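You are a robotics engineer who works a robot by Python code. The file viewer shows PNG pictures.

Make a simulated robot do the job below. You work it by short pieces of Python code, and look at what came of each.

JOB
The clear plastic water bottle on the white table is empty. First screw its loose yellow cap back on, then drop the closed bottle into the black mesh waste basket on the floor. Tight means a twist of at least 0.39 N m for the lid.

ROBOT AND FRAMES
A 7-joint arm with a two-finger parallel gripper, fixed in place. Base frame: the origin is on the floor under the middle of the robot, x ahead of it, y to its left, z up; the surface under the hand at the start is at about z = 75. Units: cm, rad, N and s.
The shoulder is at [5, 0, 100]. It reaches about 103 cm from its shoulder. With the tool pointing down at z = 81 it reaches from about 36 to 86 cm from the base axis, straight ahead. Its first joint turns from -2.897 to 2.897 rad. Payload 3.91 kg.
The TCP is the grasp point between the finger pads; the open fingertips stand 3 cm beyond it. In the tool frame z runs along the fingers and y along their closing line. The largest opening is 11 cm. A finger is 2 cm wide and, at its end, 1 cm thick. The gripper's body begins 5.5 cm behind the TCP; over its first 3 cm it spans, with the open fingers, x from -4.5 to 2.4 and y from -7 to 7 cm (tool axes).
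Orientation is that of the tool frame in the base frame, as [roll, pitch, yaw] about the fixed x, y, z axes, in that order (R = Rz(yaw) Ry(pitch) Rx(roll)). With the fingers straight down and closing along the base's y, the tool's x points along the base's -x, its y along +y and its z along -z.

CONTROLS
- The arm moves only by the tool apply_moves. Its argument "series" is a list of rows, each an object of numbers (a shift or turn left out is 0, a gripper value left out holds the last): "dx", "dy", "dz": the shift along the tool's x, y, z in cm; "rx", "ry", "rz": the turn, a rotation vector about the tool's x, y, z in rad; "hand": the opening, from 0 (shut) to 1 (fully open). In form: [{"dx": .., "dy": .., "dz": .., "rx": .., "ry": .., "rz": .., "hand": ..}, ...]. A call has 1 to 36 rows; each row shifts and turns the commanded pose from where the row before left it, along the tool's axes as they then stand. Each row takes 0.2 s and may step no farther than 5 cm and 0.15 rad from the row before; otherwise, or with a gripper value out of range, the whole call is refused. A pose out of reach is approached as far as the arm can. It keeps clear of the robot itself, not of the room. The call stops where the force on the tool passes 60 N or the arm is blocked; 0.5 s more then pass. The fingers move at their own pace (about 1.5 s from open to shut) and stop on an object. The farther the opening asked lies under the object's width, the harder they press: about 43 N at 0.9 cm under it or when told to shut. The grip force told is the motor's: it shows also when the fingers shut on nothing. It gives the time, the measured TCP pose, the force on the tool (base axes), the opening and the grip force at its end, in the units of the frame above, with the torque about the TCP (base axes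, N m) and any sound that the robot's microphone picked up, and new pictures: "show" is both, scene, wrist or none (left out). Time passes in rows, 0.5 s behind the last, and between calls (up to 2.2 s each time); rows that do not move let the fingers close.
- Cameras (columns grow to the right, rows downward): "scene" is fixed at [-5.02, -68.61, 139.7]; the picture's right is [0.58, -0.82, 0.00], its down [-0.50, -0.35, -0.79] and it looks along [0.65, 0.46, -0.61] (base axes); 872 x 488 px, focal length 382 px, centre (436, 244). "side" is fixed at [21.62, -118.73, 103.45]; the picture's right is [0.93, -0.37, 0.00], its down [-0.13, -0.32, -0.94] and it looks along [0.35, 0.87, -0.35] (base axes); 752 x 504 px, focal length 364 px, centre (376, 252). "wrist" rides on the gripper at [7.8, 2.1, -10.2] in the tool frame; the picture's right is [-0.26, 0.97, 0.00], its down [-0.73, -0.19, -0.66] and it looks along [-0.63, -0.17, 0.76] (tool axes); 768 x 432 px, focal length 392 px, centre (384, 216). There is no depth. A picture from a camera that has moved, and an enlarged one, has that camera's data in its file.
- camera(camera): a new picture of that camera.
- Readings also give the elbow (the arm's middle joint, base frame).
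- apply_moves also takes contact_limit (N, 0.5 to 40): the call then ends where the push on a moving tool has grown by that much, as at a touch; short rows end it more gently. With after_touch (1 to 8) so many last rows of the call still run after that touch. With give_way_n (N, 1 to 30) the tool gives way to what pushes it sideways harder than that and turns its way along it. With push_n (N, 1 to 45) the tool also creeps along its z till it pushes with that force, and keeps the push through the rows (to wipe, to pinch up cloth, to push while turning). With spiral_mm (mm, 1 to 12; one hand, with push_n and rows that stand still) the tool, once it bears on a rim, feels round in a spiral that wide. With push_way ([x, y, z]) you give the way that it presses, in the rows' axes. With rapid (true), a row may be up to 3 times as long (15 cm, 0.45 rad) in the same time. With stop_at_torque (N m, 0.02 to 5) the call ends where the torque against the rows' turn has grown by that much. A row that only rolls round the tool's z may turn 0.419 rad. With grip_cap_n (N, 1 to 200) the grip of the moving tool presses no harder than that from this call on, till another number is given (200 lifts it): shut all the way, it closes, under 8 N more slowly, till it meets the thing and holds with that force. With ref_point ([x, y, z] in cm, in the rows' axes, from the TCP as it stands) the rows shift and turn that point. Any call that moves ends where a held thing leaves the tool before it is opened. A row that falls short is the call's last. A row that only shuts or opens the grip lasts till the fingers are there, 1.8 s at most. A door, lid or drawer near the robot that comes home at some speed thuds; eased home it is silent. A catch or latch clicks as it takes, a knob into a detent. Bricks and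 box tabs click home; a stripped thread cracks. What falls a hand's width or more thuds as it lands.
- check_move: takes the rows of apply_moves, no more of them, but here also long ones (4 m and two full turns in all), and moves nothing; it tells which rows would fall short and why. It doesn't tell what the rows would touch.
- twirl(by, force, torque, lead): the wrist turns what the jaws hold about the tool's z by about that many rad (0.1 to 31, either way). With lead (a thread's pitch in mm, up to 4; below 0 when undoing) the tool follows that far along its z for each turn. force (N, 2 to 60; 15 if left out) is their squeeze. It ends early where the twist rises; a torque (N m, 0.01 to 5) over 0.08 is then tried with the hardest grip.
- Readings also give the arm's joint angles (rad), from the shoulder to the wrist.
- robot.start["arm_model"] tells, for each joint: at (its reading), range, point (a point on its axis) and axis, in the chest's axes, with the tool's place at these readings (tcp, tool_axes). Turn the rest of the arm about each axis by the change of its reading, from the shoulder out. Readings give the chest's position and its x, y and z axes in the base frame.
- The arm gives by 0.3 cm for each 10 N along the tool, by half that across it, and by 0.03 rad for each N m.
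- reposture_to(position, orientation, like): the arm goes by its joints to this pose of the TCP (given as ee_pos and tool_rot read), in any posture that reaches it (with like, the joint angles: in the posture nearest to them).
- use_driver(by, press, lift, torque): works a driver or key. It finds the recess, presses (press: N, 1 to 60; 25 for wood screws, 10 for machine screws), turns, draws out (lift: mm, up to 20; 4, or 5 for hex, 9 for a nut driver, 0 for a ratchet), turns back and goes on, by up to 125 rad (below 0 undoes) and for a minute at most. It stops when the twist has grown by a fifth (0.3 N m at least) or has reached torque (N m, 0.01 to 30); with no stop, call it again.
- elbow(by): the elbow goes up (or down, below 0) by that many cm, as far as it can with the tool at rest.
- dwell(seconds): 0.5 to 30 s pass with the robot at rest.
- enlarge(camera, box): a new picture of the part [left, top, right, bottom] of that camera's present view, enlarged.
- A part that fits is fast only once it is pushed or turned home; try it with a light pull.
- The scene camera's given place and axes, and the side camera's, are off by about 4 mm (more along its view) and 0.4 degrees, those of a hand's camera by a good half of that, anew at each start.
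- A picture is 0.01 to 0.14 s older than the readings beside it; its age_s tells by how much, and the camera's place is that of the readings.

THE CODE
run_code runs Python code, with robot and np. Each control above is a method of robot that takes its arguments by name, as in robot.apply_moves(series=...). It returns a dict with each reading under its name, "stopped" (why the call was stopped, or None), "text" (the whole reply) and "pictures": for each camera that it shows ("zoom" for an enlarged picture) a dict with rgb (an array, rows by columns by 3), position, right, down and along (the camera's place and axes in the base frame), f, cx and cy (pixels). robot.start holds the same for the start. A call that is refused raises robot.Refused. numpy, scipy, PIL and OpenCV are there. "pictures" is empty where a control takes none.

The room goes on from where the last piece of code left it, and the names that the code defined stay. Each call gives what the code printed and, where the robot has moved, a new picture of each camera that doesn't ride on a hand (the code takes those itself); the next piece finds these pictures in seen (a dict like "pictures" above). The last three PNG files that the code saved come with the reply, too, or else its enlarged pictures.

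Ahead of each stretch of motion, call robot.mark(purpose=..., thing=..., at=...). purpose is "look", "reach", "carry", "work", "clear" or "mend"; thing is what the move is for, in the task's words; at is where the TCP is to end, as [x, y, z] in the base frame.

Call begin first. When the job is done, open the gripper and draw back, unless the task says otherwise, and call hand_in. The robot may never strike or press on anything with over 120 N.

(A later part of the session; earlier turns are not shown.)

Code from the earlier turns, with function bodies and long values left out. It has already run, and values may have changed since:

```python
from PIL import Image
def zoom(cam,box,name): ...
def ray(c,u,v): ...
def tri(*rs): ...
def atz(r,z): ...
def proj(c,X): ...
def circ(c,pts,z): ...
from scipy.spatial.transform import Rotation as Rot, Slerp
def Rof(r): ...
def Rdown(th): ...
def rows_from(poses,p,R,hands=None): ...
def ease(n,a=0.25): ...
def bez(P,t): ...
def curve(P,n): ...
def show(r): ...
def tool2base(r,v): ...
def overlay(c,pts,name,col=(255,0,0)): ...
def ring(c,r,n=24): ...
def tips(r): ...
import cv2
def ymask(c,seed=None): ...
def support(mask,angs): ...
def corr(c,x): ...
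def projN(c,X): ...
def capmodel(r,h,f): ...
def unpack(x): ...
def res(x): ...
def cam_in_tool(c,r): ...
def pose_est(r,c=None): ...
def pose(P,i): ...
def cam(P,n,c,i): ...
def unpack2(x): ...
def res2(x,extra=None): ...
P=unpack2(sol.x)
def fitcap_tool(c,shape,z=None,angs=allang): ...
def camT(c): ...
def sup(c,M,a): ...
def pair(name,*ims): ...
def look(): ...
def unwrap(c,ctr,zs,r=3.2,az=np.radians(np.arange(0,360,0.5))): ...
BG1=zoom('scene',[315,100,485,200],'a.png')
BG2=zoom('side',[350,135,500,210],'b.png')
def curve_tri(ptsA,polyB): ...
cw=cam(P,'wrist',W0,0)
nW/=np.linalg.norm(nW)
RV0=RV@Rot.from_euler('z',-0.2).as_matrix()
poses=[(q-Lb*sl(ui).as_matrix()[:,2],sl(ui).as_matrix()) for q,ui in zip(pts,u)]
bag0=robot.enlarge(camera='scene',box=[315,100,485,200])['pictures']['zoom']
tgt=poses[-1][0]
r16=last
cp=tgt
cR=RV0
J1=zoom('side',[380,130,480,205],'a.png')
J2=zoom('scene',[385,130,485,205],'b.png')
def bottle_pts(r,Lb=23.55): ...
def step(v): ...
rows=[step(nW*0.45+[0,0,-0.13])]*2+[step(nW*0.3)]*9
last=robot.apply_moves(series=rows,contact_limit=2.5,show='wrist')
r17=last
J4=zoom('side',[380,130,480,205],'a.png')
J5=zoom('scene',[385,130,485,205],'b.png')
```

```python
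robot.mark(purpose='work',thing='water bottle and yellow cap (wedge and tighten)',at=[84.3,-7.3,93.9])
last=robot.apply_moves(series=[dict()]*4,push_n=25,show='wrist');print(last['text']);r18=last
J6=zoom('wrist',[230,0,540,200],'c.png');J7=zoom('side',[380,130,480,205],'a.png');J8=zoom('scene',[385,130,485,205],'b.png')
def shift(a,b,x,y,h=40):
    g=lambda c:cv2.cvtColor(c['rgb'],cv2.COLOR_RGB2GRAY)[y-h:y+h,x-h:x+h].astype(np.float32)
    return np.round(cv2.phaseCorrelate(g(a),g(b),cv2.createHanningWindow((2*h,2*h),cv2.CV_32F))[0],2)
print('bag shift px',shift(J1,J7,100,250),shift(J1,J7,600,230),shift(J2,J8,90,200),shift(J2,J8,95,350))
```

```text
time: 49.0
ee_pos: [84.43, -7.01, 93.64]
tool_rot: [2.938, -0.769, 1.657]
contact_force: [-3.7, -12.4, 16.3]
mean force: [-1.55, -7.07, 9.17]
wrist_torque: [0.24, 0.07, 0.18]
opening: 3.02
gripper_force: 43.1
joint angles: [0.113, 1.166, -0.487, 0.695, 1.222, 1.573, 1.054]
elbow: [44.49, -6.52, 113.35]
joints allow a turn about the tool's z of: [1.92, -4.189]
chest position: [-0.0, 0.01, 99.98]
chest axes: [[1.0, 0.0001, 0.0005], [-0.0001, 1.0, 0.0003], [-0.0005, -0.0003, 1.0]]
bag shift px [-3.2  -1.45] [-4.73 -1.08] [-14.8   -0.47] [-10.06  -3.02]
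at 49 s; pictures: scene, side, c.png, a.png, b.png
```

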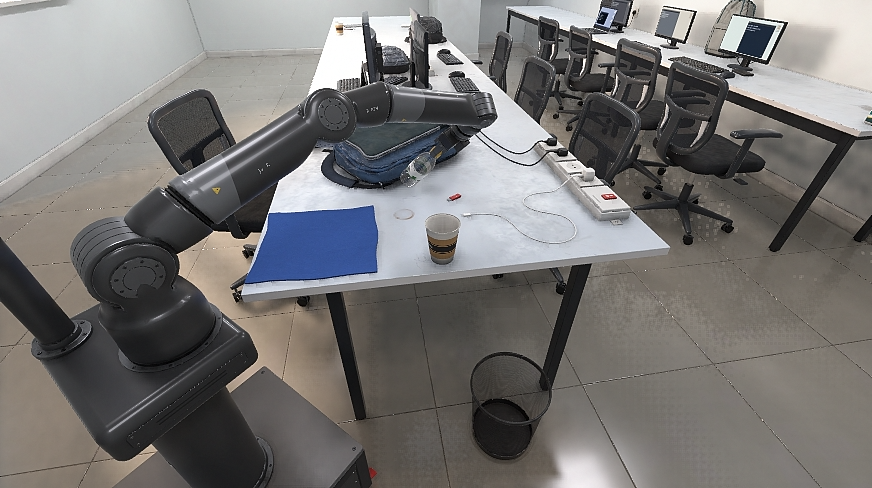

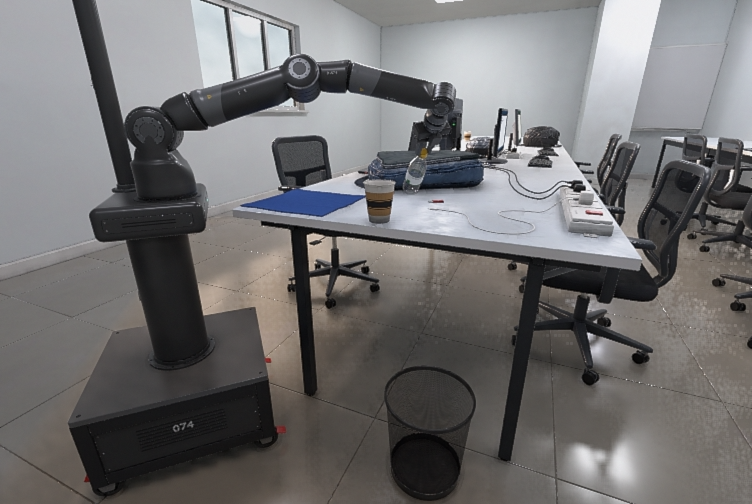

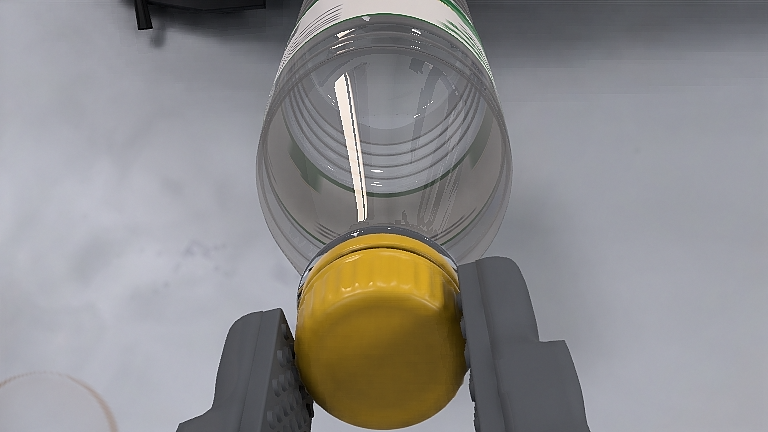

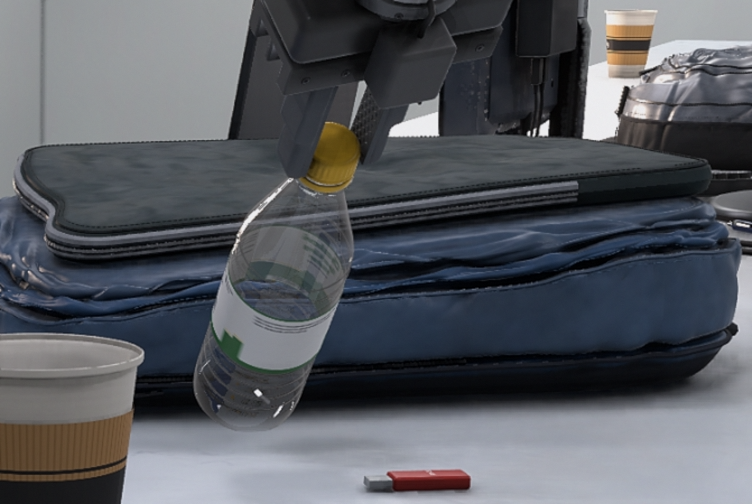

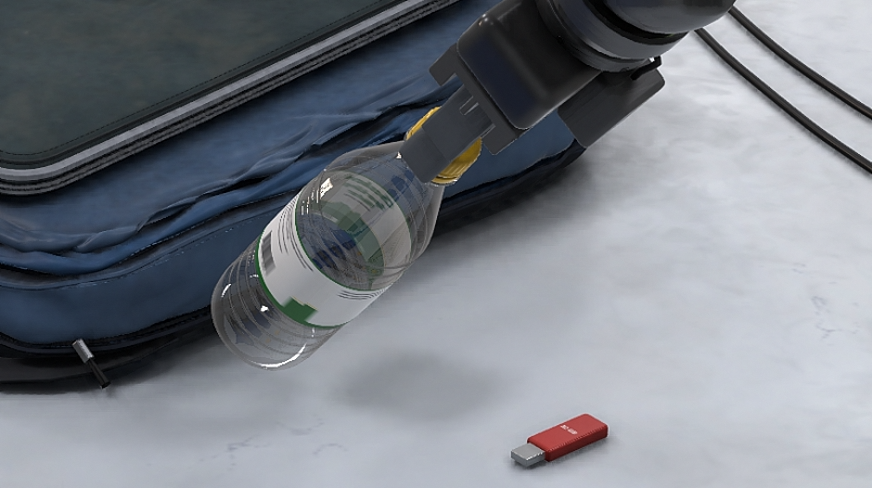

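```python
c1=corr(BG1,P['scene']);c2=corr(BG2,P['side'])
print('sleeve near edge (top rim)')
polyB=[(157,205),(165,214),(200,212),(250,205),(300,200),(400,190),(500,180),(555,173),(600,168),(650,160)]
e1=curve_tri([(300,272),(340,260),(400,234),(480,197),(560,160),(630,129)],polyB)
print('corners')
print(tri(ray(c1,275,268),ray(c2,161,208)),tri(ray(c1,634,130),ray(c2,554,174)),tri(ray(c1,142,128),ray(c2,146,150)),tri(ray(c1,505,22),ray(c2,480,141)),tri(ray(c1,703,88),ray(c2,650,160)))
WB=robot.start['pictures']['wrist']
im=Image.fromarray(WB['rgb'][70:290,440:740]).resize((1200,880),Image.LANCZOS);im.save('a.png')
overlay(cw,e1,'b.png')
zoom('scene',[318,135,398,195],'c.png');
```

```text
sleeve near edge (top rim)
(300, 272) (array([81.731, 19.571, 85.173]), [0.0, 0.0])
(340, 260) (array([84.367, 18.173, 85.484]), [0.01, 0.01])
(400, 234) (array([89.309, 16.842, 86.012]), [0.01, 0.01])
(480, 197) (array([97.031, 15.666, 86.514]), [0.01, 0.01])
(560, 160) (array([105.166,  14.362,  87.068]), [0.01, 0.01])
(630, 129) (array([112.098,  12.728,  87.737]), [0.0, 0.0])
corners
(array([80.525, 20.79 , 85.54 ]), [0.06, 0.06]) (array([112.356,  12.49 ,  87.683]), [0.05, 0.05]) (array([88.059, 41.625, 88.436]), [0.44, 0.44]) (array([117.151,  29.867,  90.158]), [1.58, 1.58]) (array([121.587,  12.114,  88.487]), [0.08, 0.08])
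at 49 s; pictures: a.png, b.png, c.png
```

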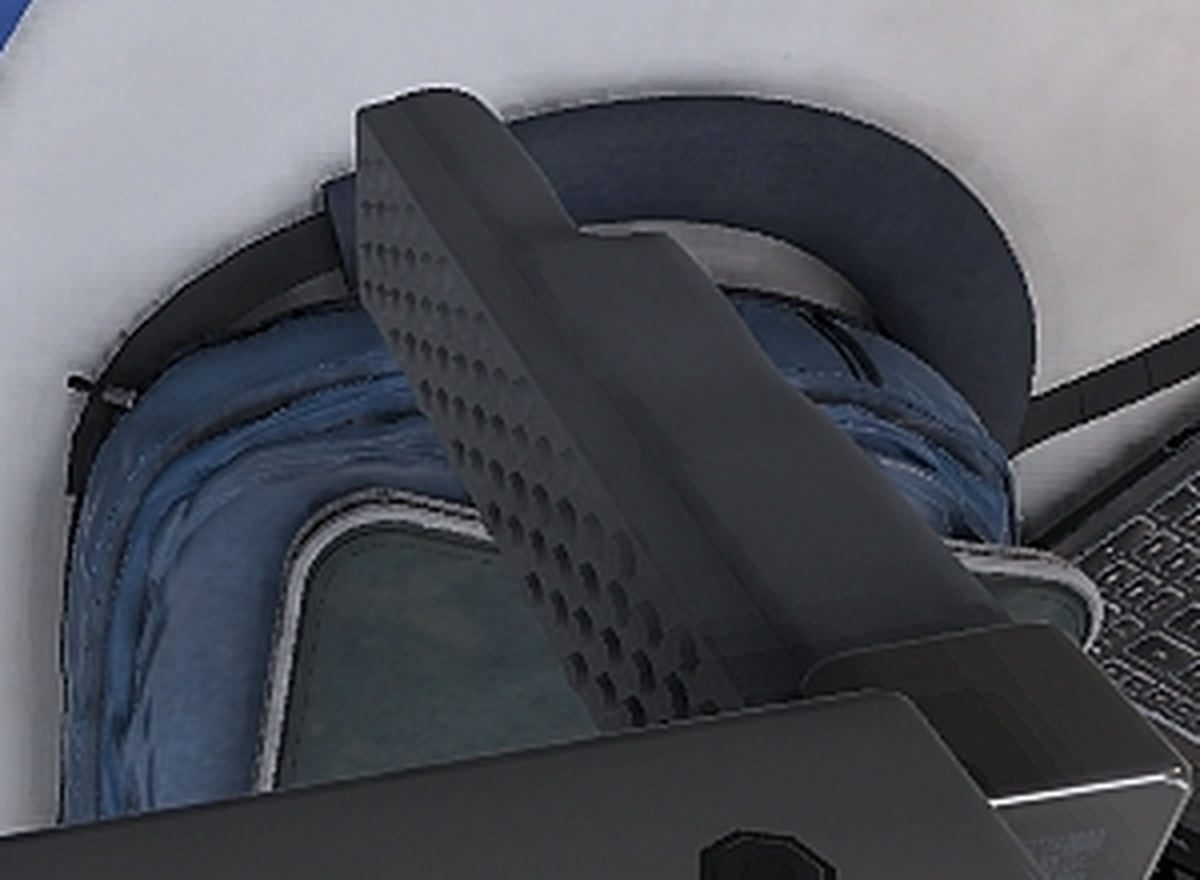

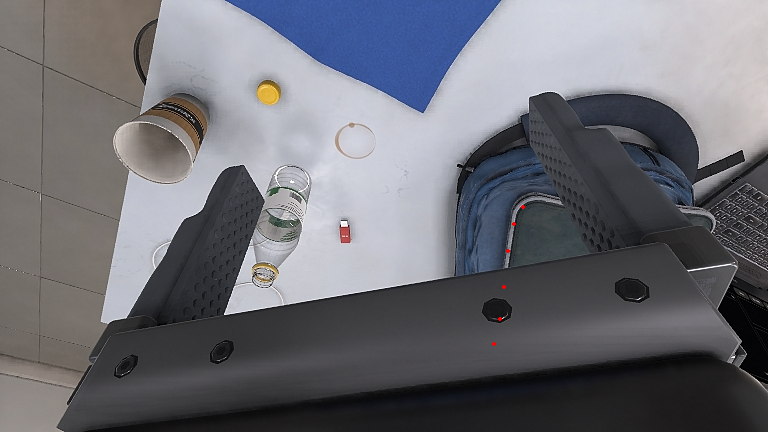

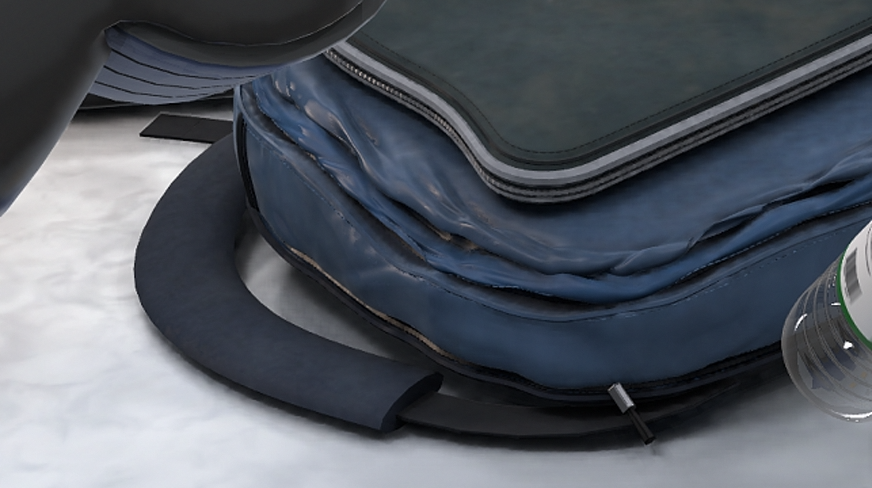

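```python
ST1=zoom('scene',[318,150,378,195],'c.png');ST2=zoom('side',[348,168,393,198],'b.png')
cs1=corr(ST1,P['scene'])
def w0(u,v): return (440+u/4,70+v/4)
outer=[(325,183),(512,122),(600,103),(700,97),(800,105),(900,135),(975,195),(1020,280),(1035,360)]
inner=[(358,290),(580,228),(660,221),(740,230),(810,262),(870,315)]
for z in (75.5,76.0):
    print(z,[np.round(atz(ray(cw,*w0(*q)),z)[:2],1).tolist() for q in outer]);print([np.round(atz(ray(cw,*w0(*q)),z)[:2],1).tolist() for q in inner])
overlay(cs1,[atz(ray(cw,*w0(*q)),75.8) for q in outer+inner],'c.png')
overlay(corr(ST2,P['side']),[atz(ray(cw,*w0(*q)),75.8) for q in outer+inner],'b.png')
```

```text
75.5 [[73.2, 22.1], [72.5, 28.5], [72.5, 31.4], [73.2, 34.7], [74.4, 38.1], [76.5, 41.7], [79.7, 44.8], [83.9, 47.2], [87.9, 48.6]]
[[78.0, 23.2], [77.4, 31.1], [77.8, 33.9], [79.0, 36.8], [81.1, 39.5], [84.1, 42.0]]
76.0 [[72.9, 22.0], [72.2, 28.3], [72.3, 31.2], [72.9, 34.5], [74.1, 37.8], [76.1, 41.4], [79.3, 44.4], [83.5, 46.8], [87.5, 48.3]]
[[77.6, 23.0], [77.1, 30.9], [77.5, 33.6], [78.6, 36.5], [80.7, 39.2], [83.7, 41.7]]
at 49 s; pictures: c.png, b.png
```

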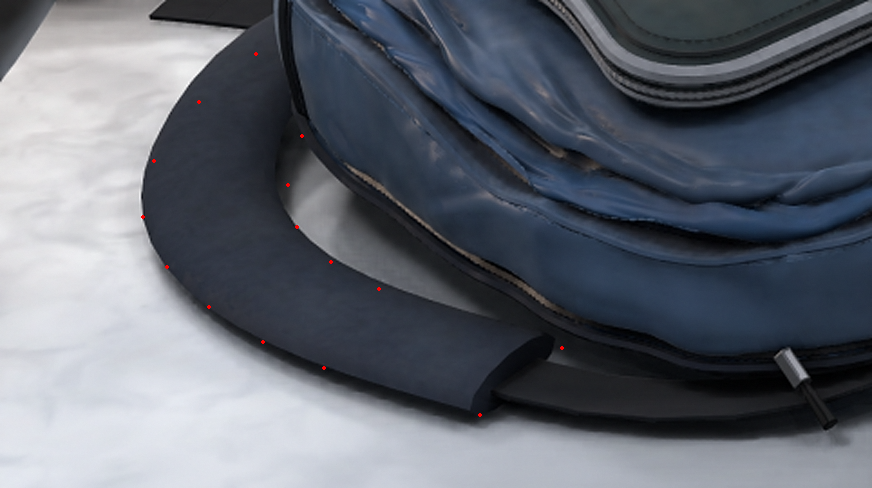

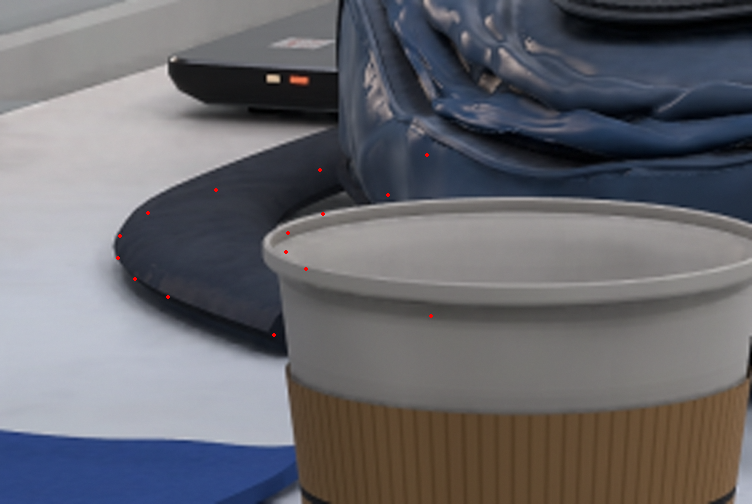

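```python
p18=np.array(r18['ee_pos']);cR=RV0
cp=p18+cR[:,2]*1.0+[0,0,0.05]
Lb=23.55
th4=np.radians(-50);R1=Rdown(th4)
Bs=cp+Lb*cR[:,2];Be=np.array([74.8,28,78.3])
back=[Bs-cR[:,2]*d for d in (0.7,1.8)]
n=20
pts,s=curve([back[-1],back[-1]-cR[:,2]*9,[66,-4,84],[64,20,84],[74,28,84],Be],n)
u=np.clip((s-0.03)/0.7,0,1);u=u*u*(3-2*u)
sl=Slerp([0,1],Rot.from_matrix([cR,R1]))
poses=[(q-Lb*cR[:,2],cR) for q in back]+[(q-Lb*sl(ui).as_matrix()[:,2],sl(ui).as_matrix()) for q,ui in zip(pts,u)]
rows=rows_from(poses,cp,cR)
for q,(t,_) in zip(back+pts,poses): print(q,t,round(np.linalg.norm(q[:2]-[79.5,14.5]),1))
print(max(np.linalg.norm([r['rx'],r['ry'],r['rz']]) for r in rows),max(np.linalg.norm([r['dx'],r['dy'],r['dz']]) for r in rows))
print(robot.check_move(series=rows+[dict(dz=5),dict(rz=1.0)])['text'])
```

```text
[87.802  9.514 76.826] [84.472 -6.802 93.478] 9.7
[87.647  8.752 77.603] [84.317 -7.564 94.256] 10.0
[87.512  8.291 78.061] [84.182 -8.025 94.713] 10.1
[87.081  7.476 78.818] [83.76  -8.83  95.482] 10.3
[86.12   6.401 79.758] [82.929 -9.738 96.609] 10.5
[84.448  5.27  80.755] [ 81.63  -10.361  98.142] 10.5
[82.11   4.426 81.667] [ 79.933 -10.194 100.001] 10.4
[79.567  4.188 82.367] [ 78.122  -8.986 101.833] 10.3
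[77.012  4.633 82.89 ] [ 76.262  -6.705 103.517] 10.2
[74.657  5.783 83.258] [ 74.465  -3.427 104.932] 10.0
[72.702  7.552 83.488] [ 72.864   0.609 105.991] 9.7
[71.257  9.769 83.6  ] [ 71.562   5.046 106.669] 9.5
[70.337 12.254 83.611] [ 70.612   9.507 106.999] 9.4
[69.899 14.868 83.533] [ 70.053  13.669 107.051] 9.6
[69.894 17.515 83.362] [ 69.929  17.273 106.91 ] 10.1
[70.279 20.124 83.082] [ 70.279  20.124 106.632] 10.8
[71.025 22.633 82.652] [ 71.025  22.633 106.202] 11.7
[72.11  24.958 81.983] [ 72.11   24.958 105.533] 12.8
[73.262 26.662 81.072] [ 73.262  26.662 104.622] 13.7
[74.176 27.618 79.978] [ 74.176  27.618 103.528] 14.2
[74.656 27.954 78.945] [ 74.656  27.954 102.495] 14.3
[74.8 28.  78.3] [ 74.8   28.   101.85] 14.3
0.1345709331626252 4.67371201283986
every row is in reach
at 49 s; pictures: scene, side
```

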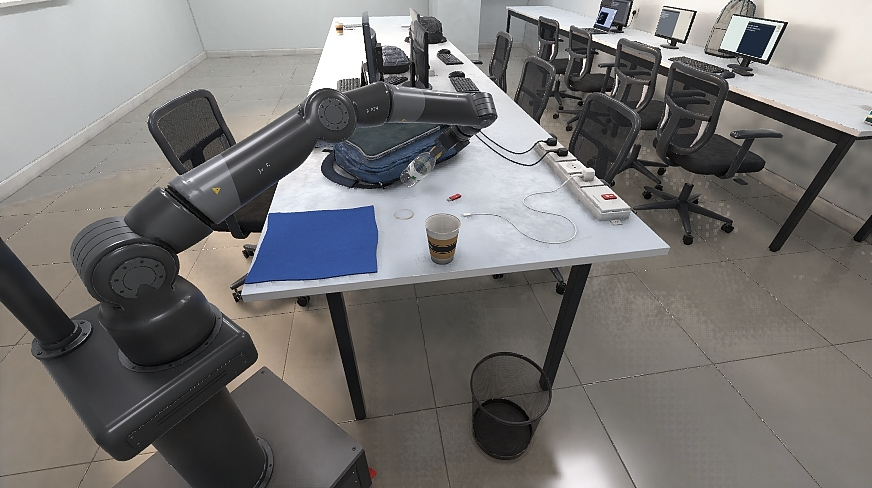

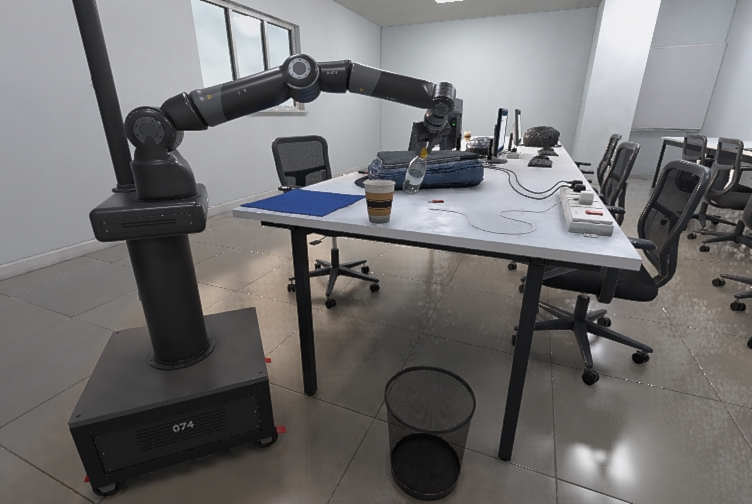

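```python
tgt=poses[-1][0]
robot.mark(purpose='mend',thing='water bottle (stand it on the fabric strap, as the backpack gave way)',at=tgt.tolist())
last=robot.apply_moves(series=rows,show='wrist');print(last['text']);r19=last;cp=tgt;cR=R1
K4=zoom('wrist',[230,0,540,200],'c.png');K5=zoom('side',[335,120,405,200],'a.png');K6=zoom('scene',[295,115,385,195],'b.png')
overlay(corr(K5,P['side']),bottle_pts(r19),'a.png');overlay(corr(K6,P['scene']),bottle_pts(r19),'b.png')
```

```text
time: 54.1
ee_pos: [74.73, 27.89, 101.65]
tool_rot: [-3.142, -0.004, 2.267]
contact_force: [-0.6, -0.9, -0.4]
wrist_torque: [-0.02, 0.24, 0.02]
opening: 3.02
gripper_force: 43.5
joint angles: [-0.642, 0.958, -0.689, 0.822, 0.552, 1.503, 1.031]
elbow: [35.32, 19.62, 122.07]
joints allow a turn about the tool's z of: [2.094, -4.363]
chest position: [0.03, 0.04, 99.98]
chest axes: [[1.0, 0.0001, 0.0], [-0.0001, 1.0, -0.0001], [0.0, 0.0001, 1.0]]
at 54 s; pictures: scene, side, c.png, a.png, b.png
```

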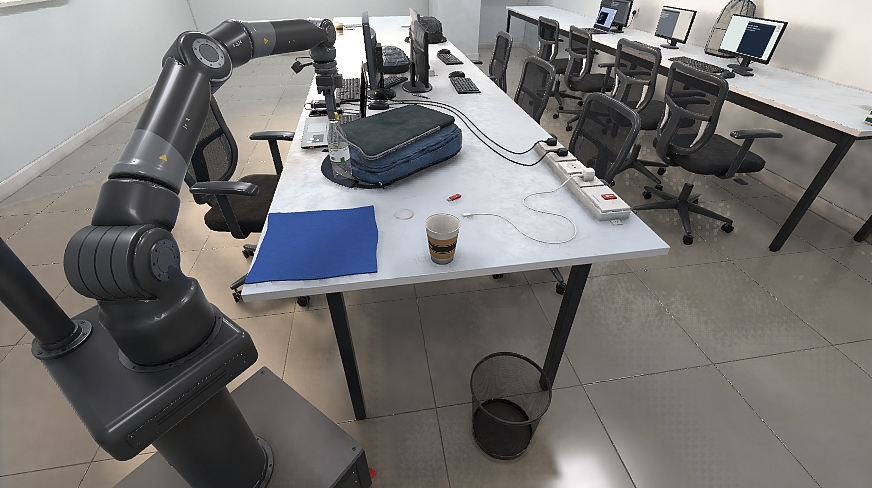

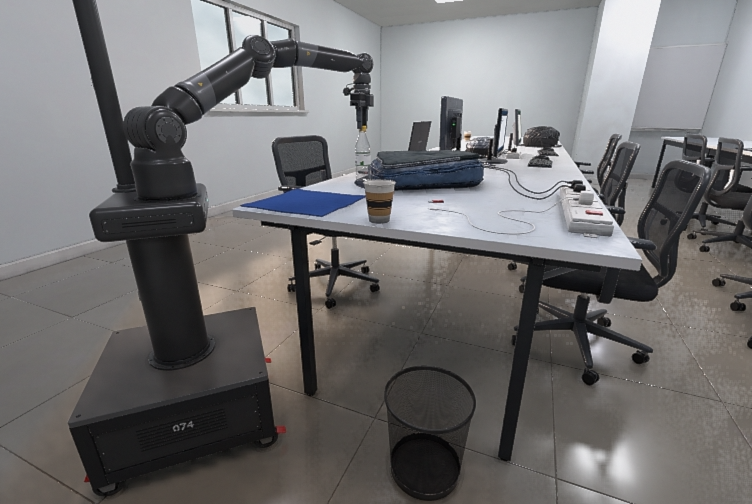

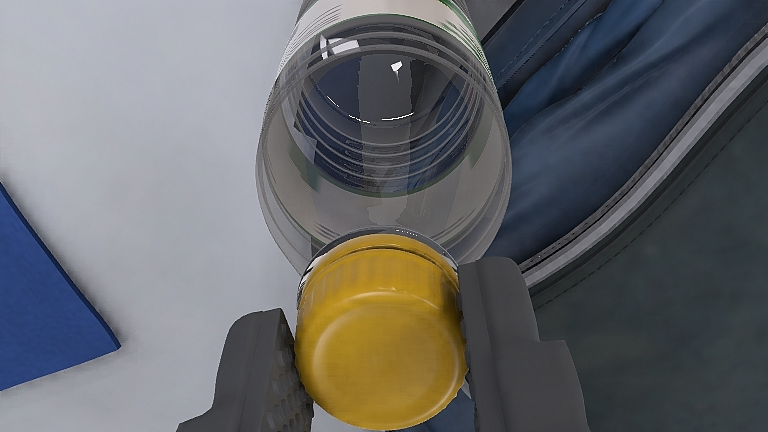

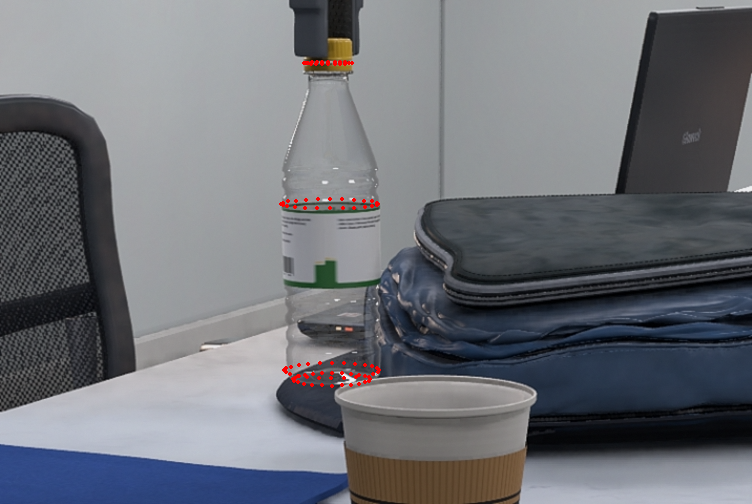

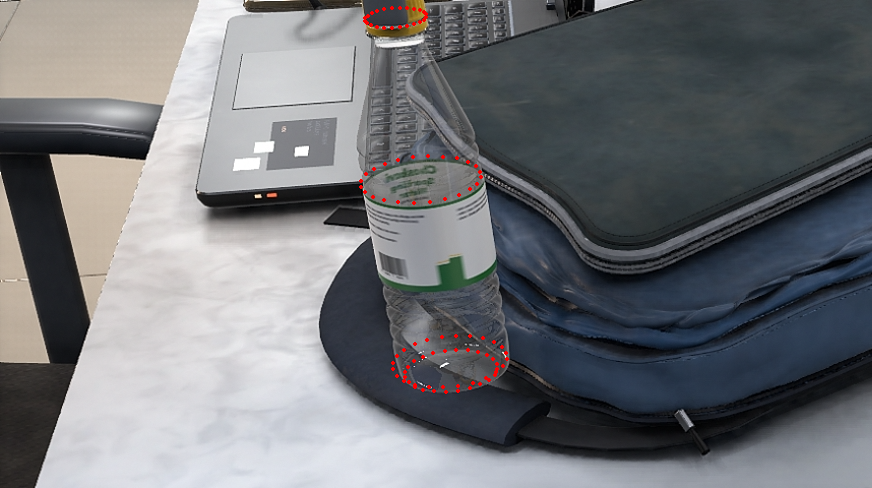

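```python
last=robot.dwell(seconds=0.5);print(last['text'])
ST3=zoom('scene',[318,150,378,195],'c.png');bag1=zoom('scene',[315,100,485,200],'b.png')
print('since wedge',shift(ST1,ST3,780,380),shift(ST1,ST3,720,110),'since start',shift(bag0,bag1,350,420),shift(bag0,bag1,640,140),shift(bag0,bag1,290,270))
zoom('wrist',[300,0,460,90],'a.png');
```

```text
time: 54.6
ee_pos: [74.73, 27.87, 101.65]
tool_rot: [-3.142, -0.004, 2.267]
contact_force: [-1.1, 0.4, -0.2]
mean force: [-1.04, 0.58, -0.15]
wrist_torque: [0.05, 0.24, 0.02]
opening: 3.02
gripper_force: 42.9
joint angles: [-0.644, 0.956, -0.689, 0.824, 0.552, 1.501, 1.031]
elbow: [35.32, 19.62, 122.07]
chest position: [0.04, 0.04, 99.98]
chest axes: [[1.0, 0.0001, -0.0001], [-0.0001, 1.0, -0.0001], [0.0001, 0.0001, 1.0]]
since wedge [-0.04  0.05] [ 0.1  -0.21] since start [-7.19 -2.55] [-2.84 -0.3 ] [-5.54 -2.22]
at 55 s; pictures: scene, side, c.png, b.png, a.png
```

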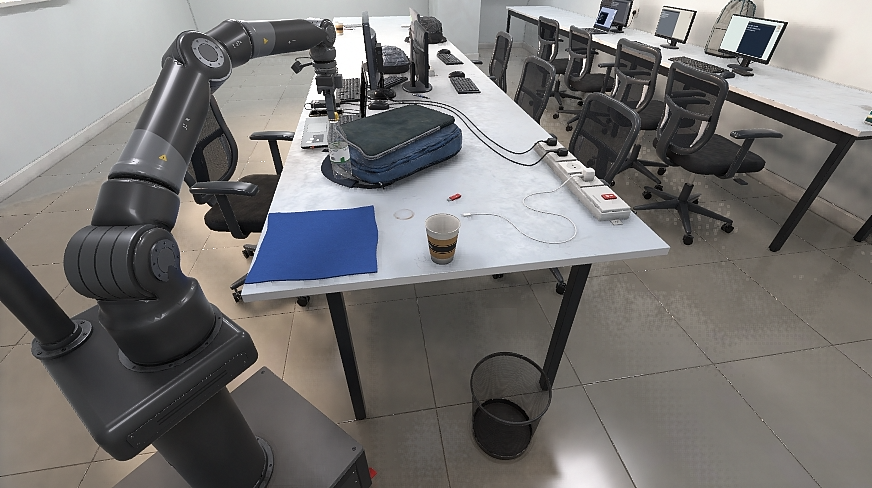

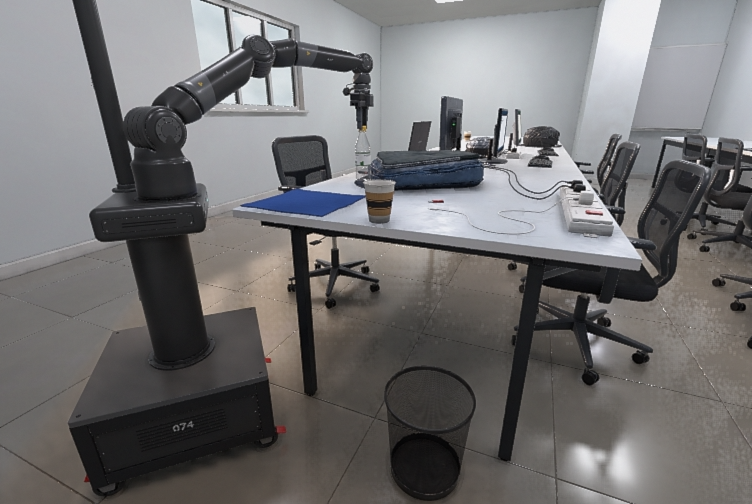

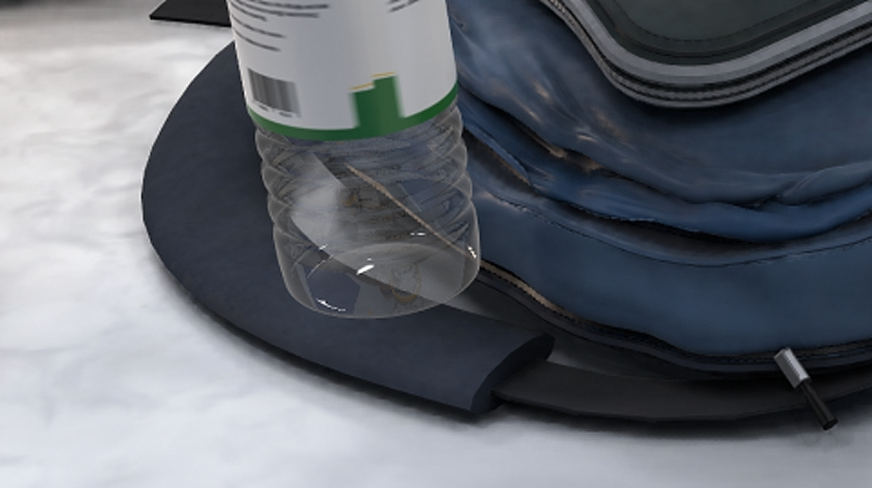

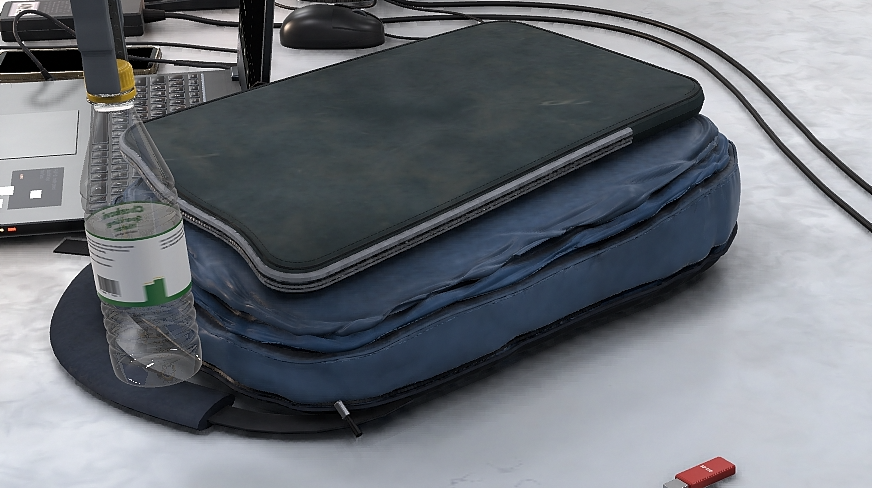

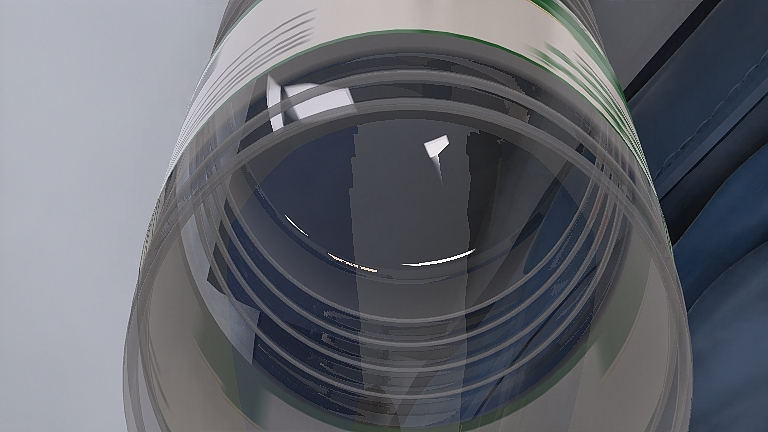

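```python
rows=[step([-0.2,0.05,-0.5]),step([0,0,-0.5])]+[step([0,0,-0.3])]*8
robot.mark(purpose='mend',thing='water bottle (stand it on the fabric strap)',at=[74.55,27.95,99.6])
last=robot.apply_moves(series=rows,contact_limit=5,show='wrist');print(last['text']);r20=last
K7=zoom('wrist',[230,0,540,200],'c.png');K8=zoom('side',[335,120,405,200],'a.png');K9=zoom('scene',[318,150,378,195],'b.png')
overlay(corr(K8,P['side']),bottle_pts(r20),'a.png');overlay(corr(K9,P['scene']),bottle_pts(r20),'b.png')
```

```text
time: 56.4
ee_pos: [74.48, 27.98, 100.21]
tool_rot: [3.138, 0.002, 2.267]
contact_force: [0.6, 0.3, 1.4]
wrist_torque: [0.03, 0.02, 0.0]
opening: 3.02
gripper_force: 43.0
joint angles: [-0.658, 0.953, -0.686, 0.874, 0.546, 1.454, 1.023]
elbow: [34.84, 19.9, 121.82]
joints allow a turn about the tool's z of: [2.094, -4.363]
chest position: [0.04, 0.04, 99.98]
chest axes: [[1.0, 0.0001, -0.0001], [-0.0001, 1.0, -0.0001], [0.0001, 0.0001, 1.0]]
stopped in row 6: the force on the tool changed by as much as was asked; the commanded pose now lies on the row's line, as far along as the tool got
at 56 s; pictures: scene, side, c.png, a.png, b.png
```

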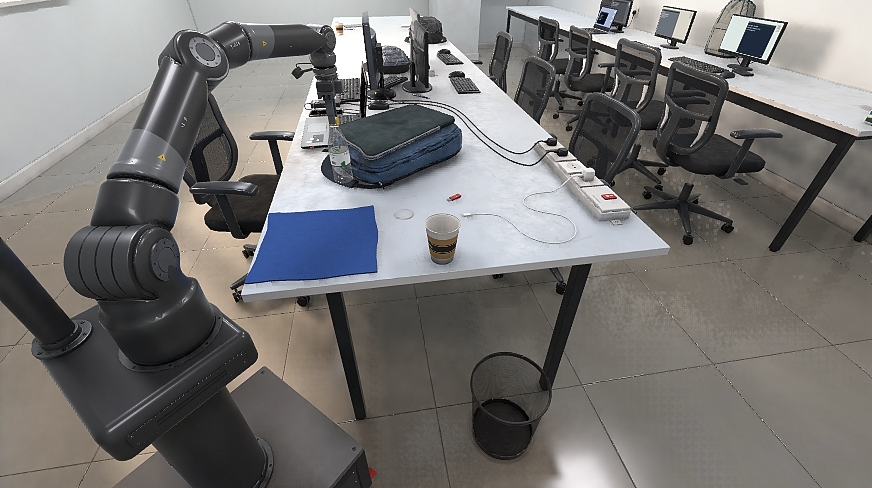

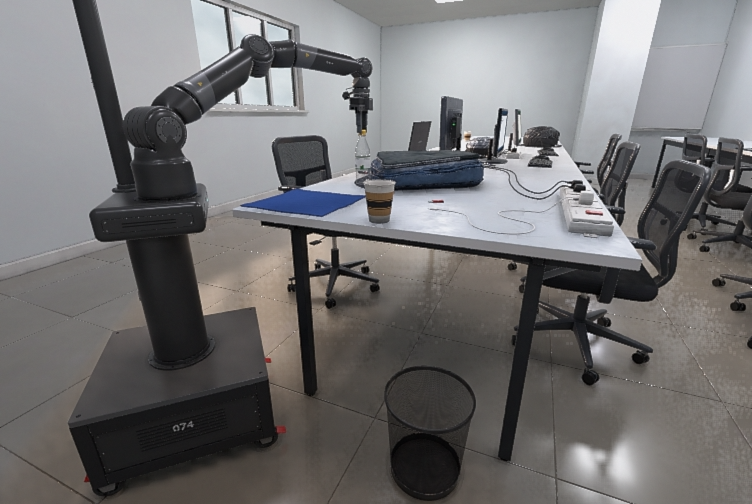

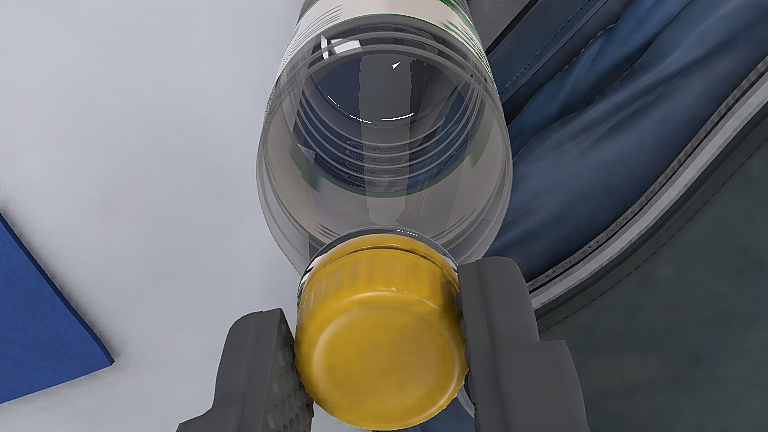

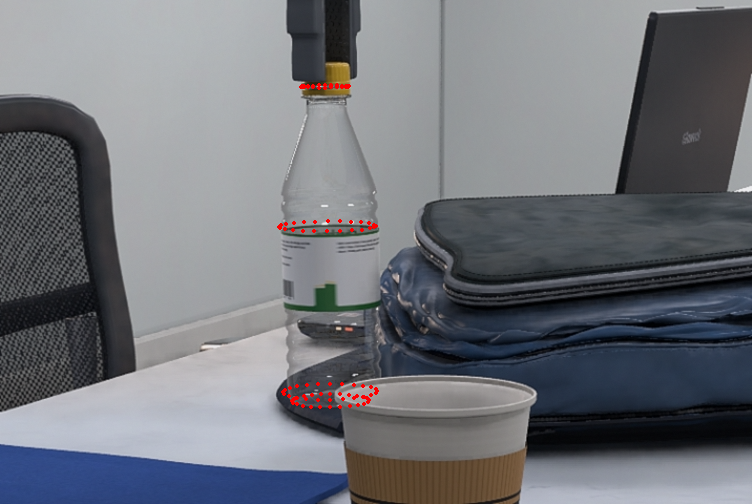

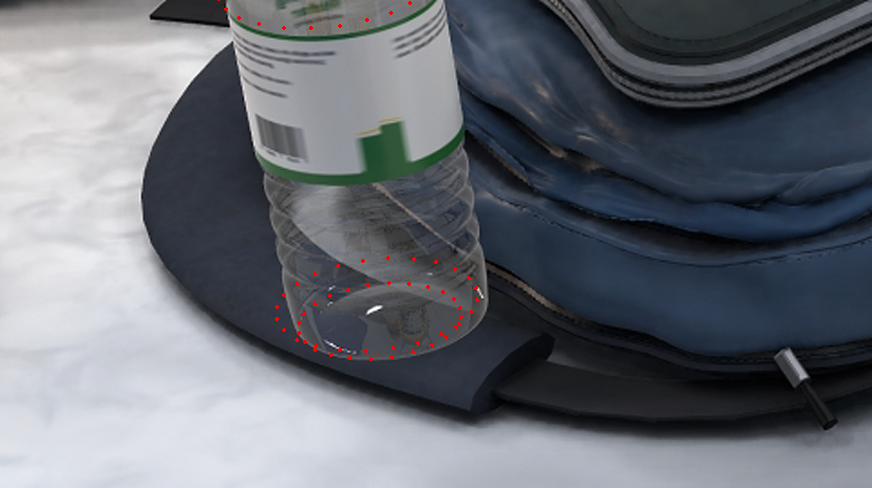

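```python
robot.mark(purpose='work',thing='yellow cap (tighten, bottle pressed on the strap)',at=[74.5,28.0,100.1])
last=robot.apply_moves(series=[dict()]*5,push_n=32,show='wrist');print(last['text']);r21=last
K10=zoom('wrist',[230,0,540,200],'c.png');K11=zoom('side',[335,120,405,200],'a.png');K12=zoom('scene',[318,150,378,195],'b.png')
print('bag',shift(ST3,K12,780,380),shift(ST3,K12,720,110))
```

```text
time: 57.5
ee_pos: [74.42, 27.86, 100.12]
tool_rot: [3.135, 0.003, 2.268]
contact_force: [-0.4, 0.6, 31.6]
mean force: [-0.24, -0.34, 19.7]
wrist_torque: [0.05, 0.21, 0.0]
opening: 3.02
gripper_force: 43.2
joint angles: [-0.654, 0.955, -0.682, 0.873, 0.546, 1.452, 1.021]
elbow: [34.82, 20.38, 121.64]
joints allow a turn about the tool's z of: [2.094, -4.363]
chest position: [-0.11, -0.08, 100.02]
chest axes: [[1.0, 0.0001, 0.0008], [-0.0001, 1.0, 0.0003], [-0.0008, -0.0003, 1.0]]
bag [-0.51 -0.03] [-0.72 -0.19]
at 58 s; pictures: scene, side, c.png, a.png, b.png
```

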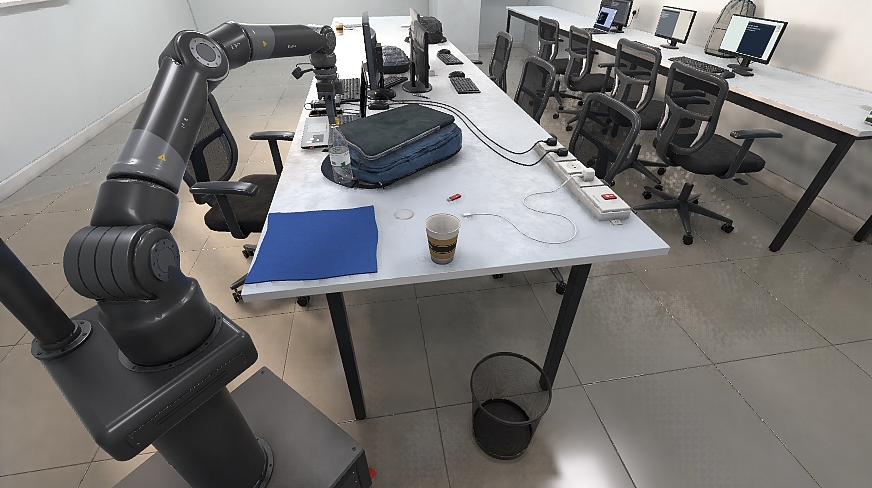

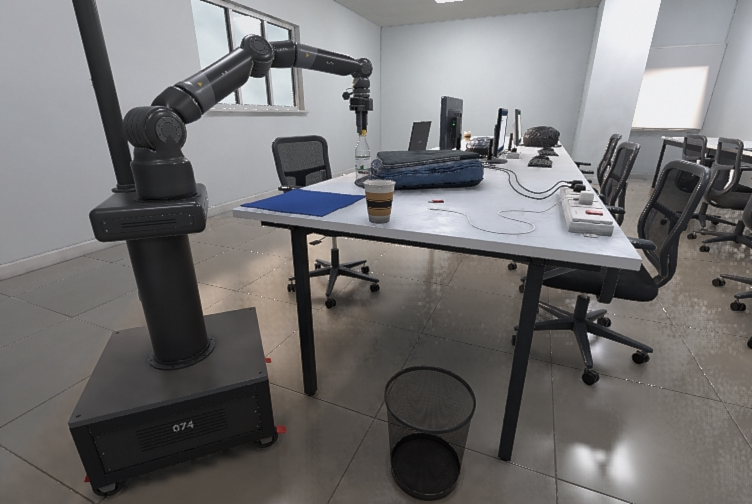

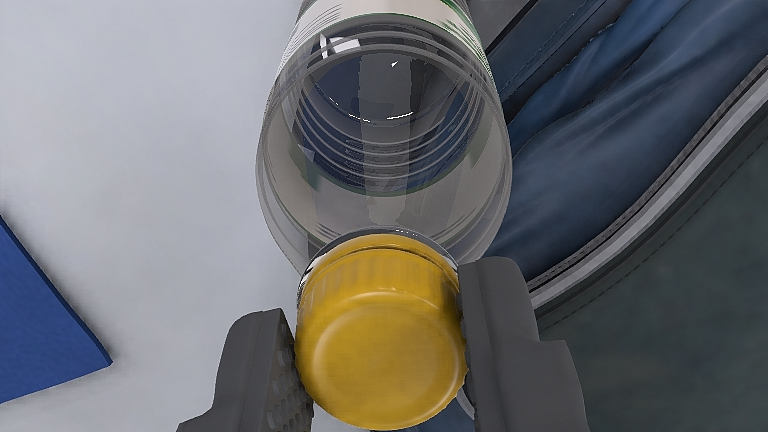

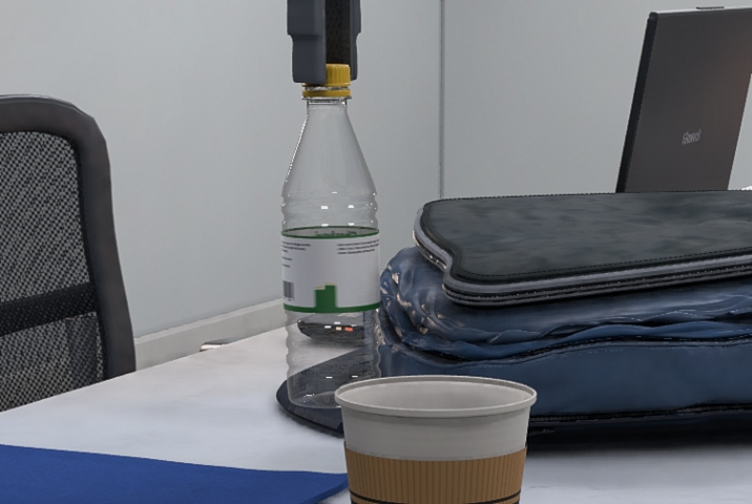

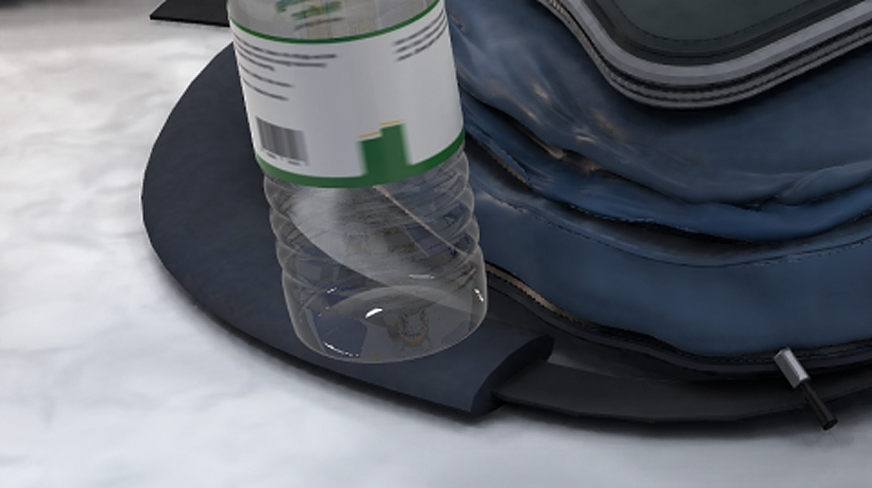

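```python
last=robot.apply_moves(series=[dict(),dict()]+[dict(rz=0.06)]*9,push_n=42,stop_at_torque=0.45,show='wrist');print(last['text']);r22=last
K13=zoom('wrist',[230,0,540,200],'c.png');K14=zoom('side',[335,120,405,200],'a.png');K15=zoom('scene',[318,150,378,195],'b.png')
print('bag',shift(ST3,K15,780,380),shift(ST3,K15,720,110))
zs2=np.arange(88.6,81.6,-0.06)
Image.fromarray(np.vstack([unwrap(corr(c,P['side']),(74.6,27.85),zs2,az=np.radians(np.arange(170,330,0.2))) for c in (K11,K14)])).save('a.png')
pair('c.png',K10['rgb'][:,230:540],K13['rgb'][:,230:540])
```

```text
time: 61.7
ee_pos: [74.46, 28.17, 100.01]
tool_rot: [3.126, 0.002, 1.739]
contact_force: [-0.1, 0.8, 41.7]
wrist_torque: [-0.08, 0.12, 0.26]
opening: 3.02
gripper_force: 42.9
joint angles: [-0.688, 0.969, -0.756, 0.883, 0.602, 1.45, 1.525]
elbow: [34.5, 20.82, 121.35]
joints allow a turn about the tool's z of: [1.571, -4.887]
chest position: [-0.13, -0.08, 100.02]
chest axes: [[1.0, 0.0001, 0.001], [-0.0001, 1.0, 0.0003], [-0.001, -0.0003, 1.0]]
bag [-0.82 -0.43] [-2.6 -0.1]
at 62 s; pictures: scene, side, b.png, a.png, c.png
```

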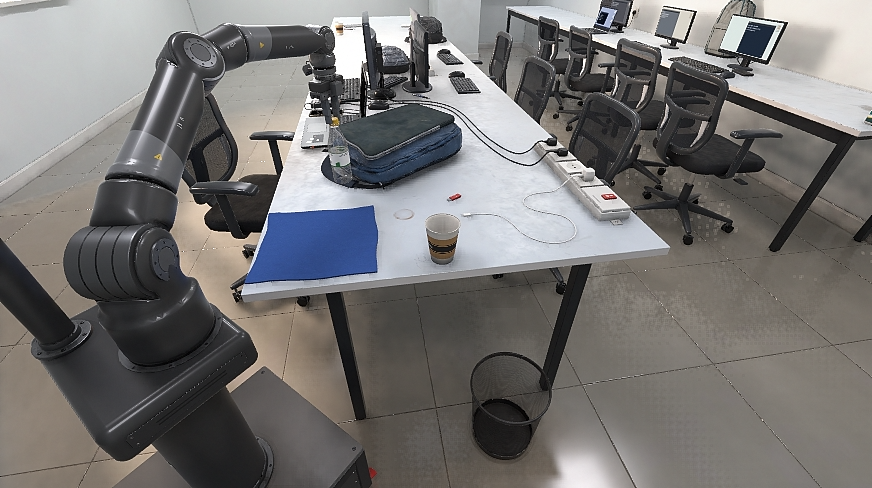

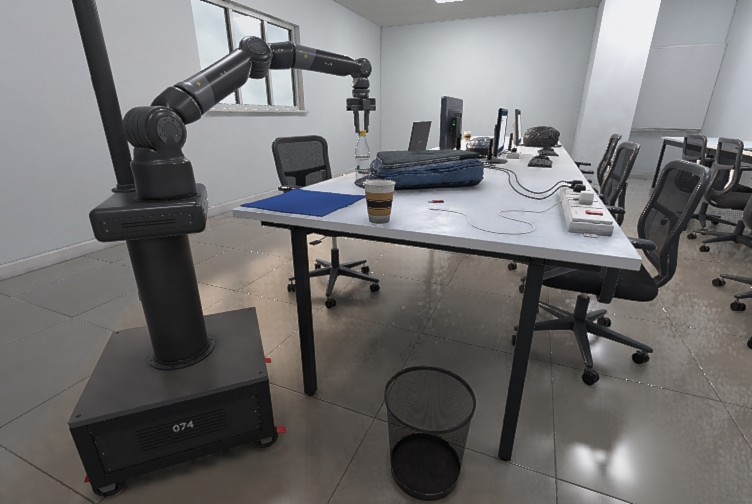

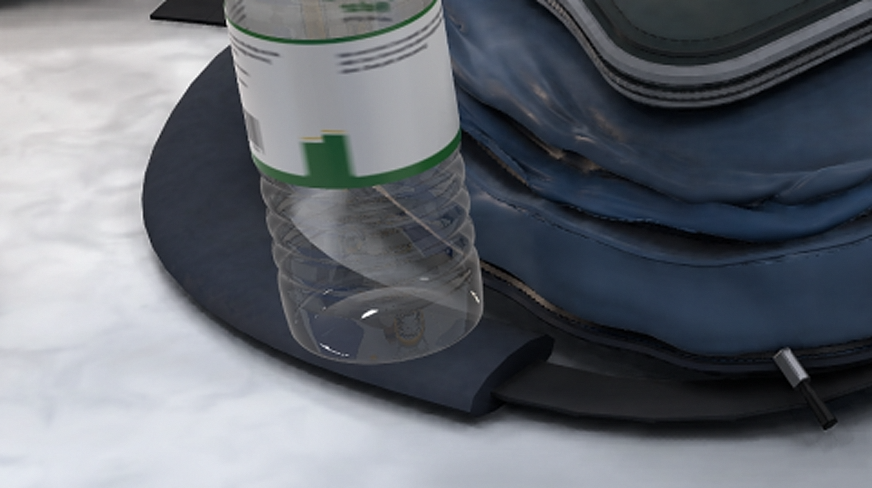

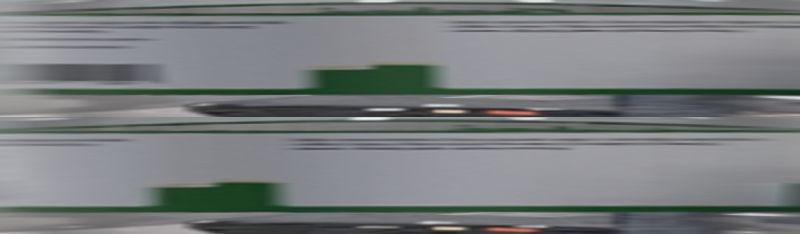

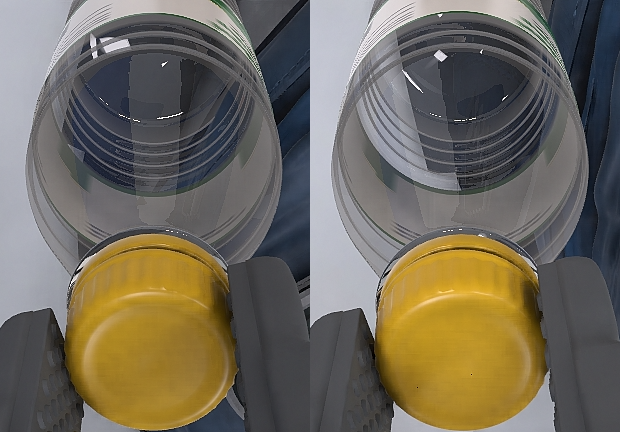

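```python
def labang(c,ctr,zz):
    im=unwrap(corr(c,P['scene']),ctr,zz,az=np.radians(np.arange(160,280,0.1))).astype(np.float32)
    return im
Ka=robot.enlarge(camera='scene',box=[318,150,378,195])['pictures']['zoom']
seq=[K15,Ka]
for i in range(2):
    last=robot.dwell(seconds=0.5);print(last['time'],last['tool_rot'],last['wrist_torque'],last['mean force'],last['joint angles'])
    seq.append(robot.enlarge(camera='scene',box=[318,150,378,195])['pictures']['zoom'])
for c in seq:
    g=c['rgb'][150:170,280:380].astype(float);w_=np.clip(g[...,1]-g[...,0]-10,0,None).mean(0);print(round((w_*np.arange(280,380)).sum()/w_.sum(),2),c['age_s'])
```

```text
62.2 [3.126, 0.002, 1.732] [0.01, 0.15, 0.06] [-0.16, 1.01, 41.17] [-0.688, 0.969, -0.757, 0.885, 0.604, 1.45, 1.532]
62.8 [3.124, 0.002, 1.73] [-0.05, 0.13, 0.01] [0.4, 1.3, 40.94] [-0.688, 0.969, -0.757, 0.885, 0.604, 1.45, 1.534]
327.81 0.053
327.83 0.053
326.93 0.096
326.66 0.073
at 63 s; pictures: scene, side, 171_zoom.png, 173_zoom.png, 175_zoom.png
```

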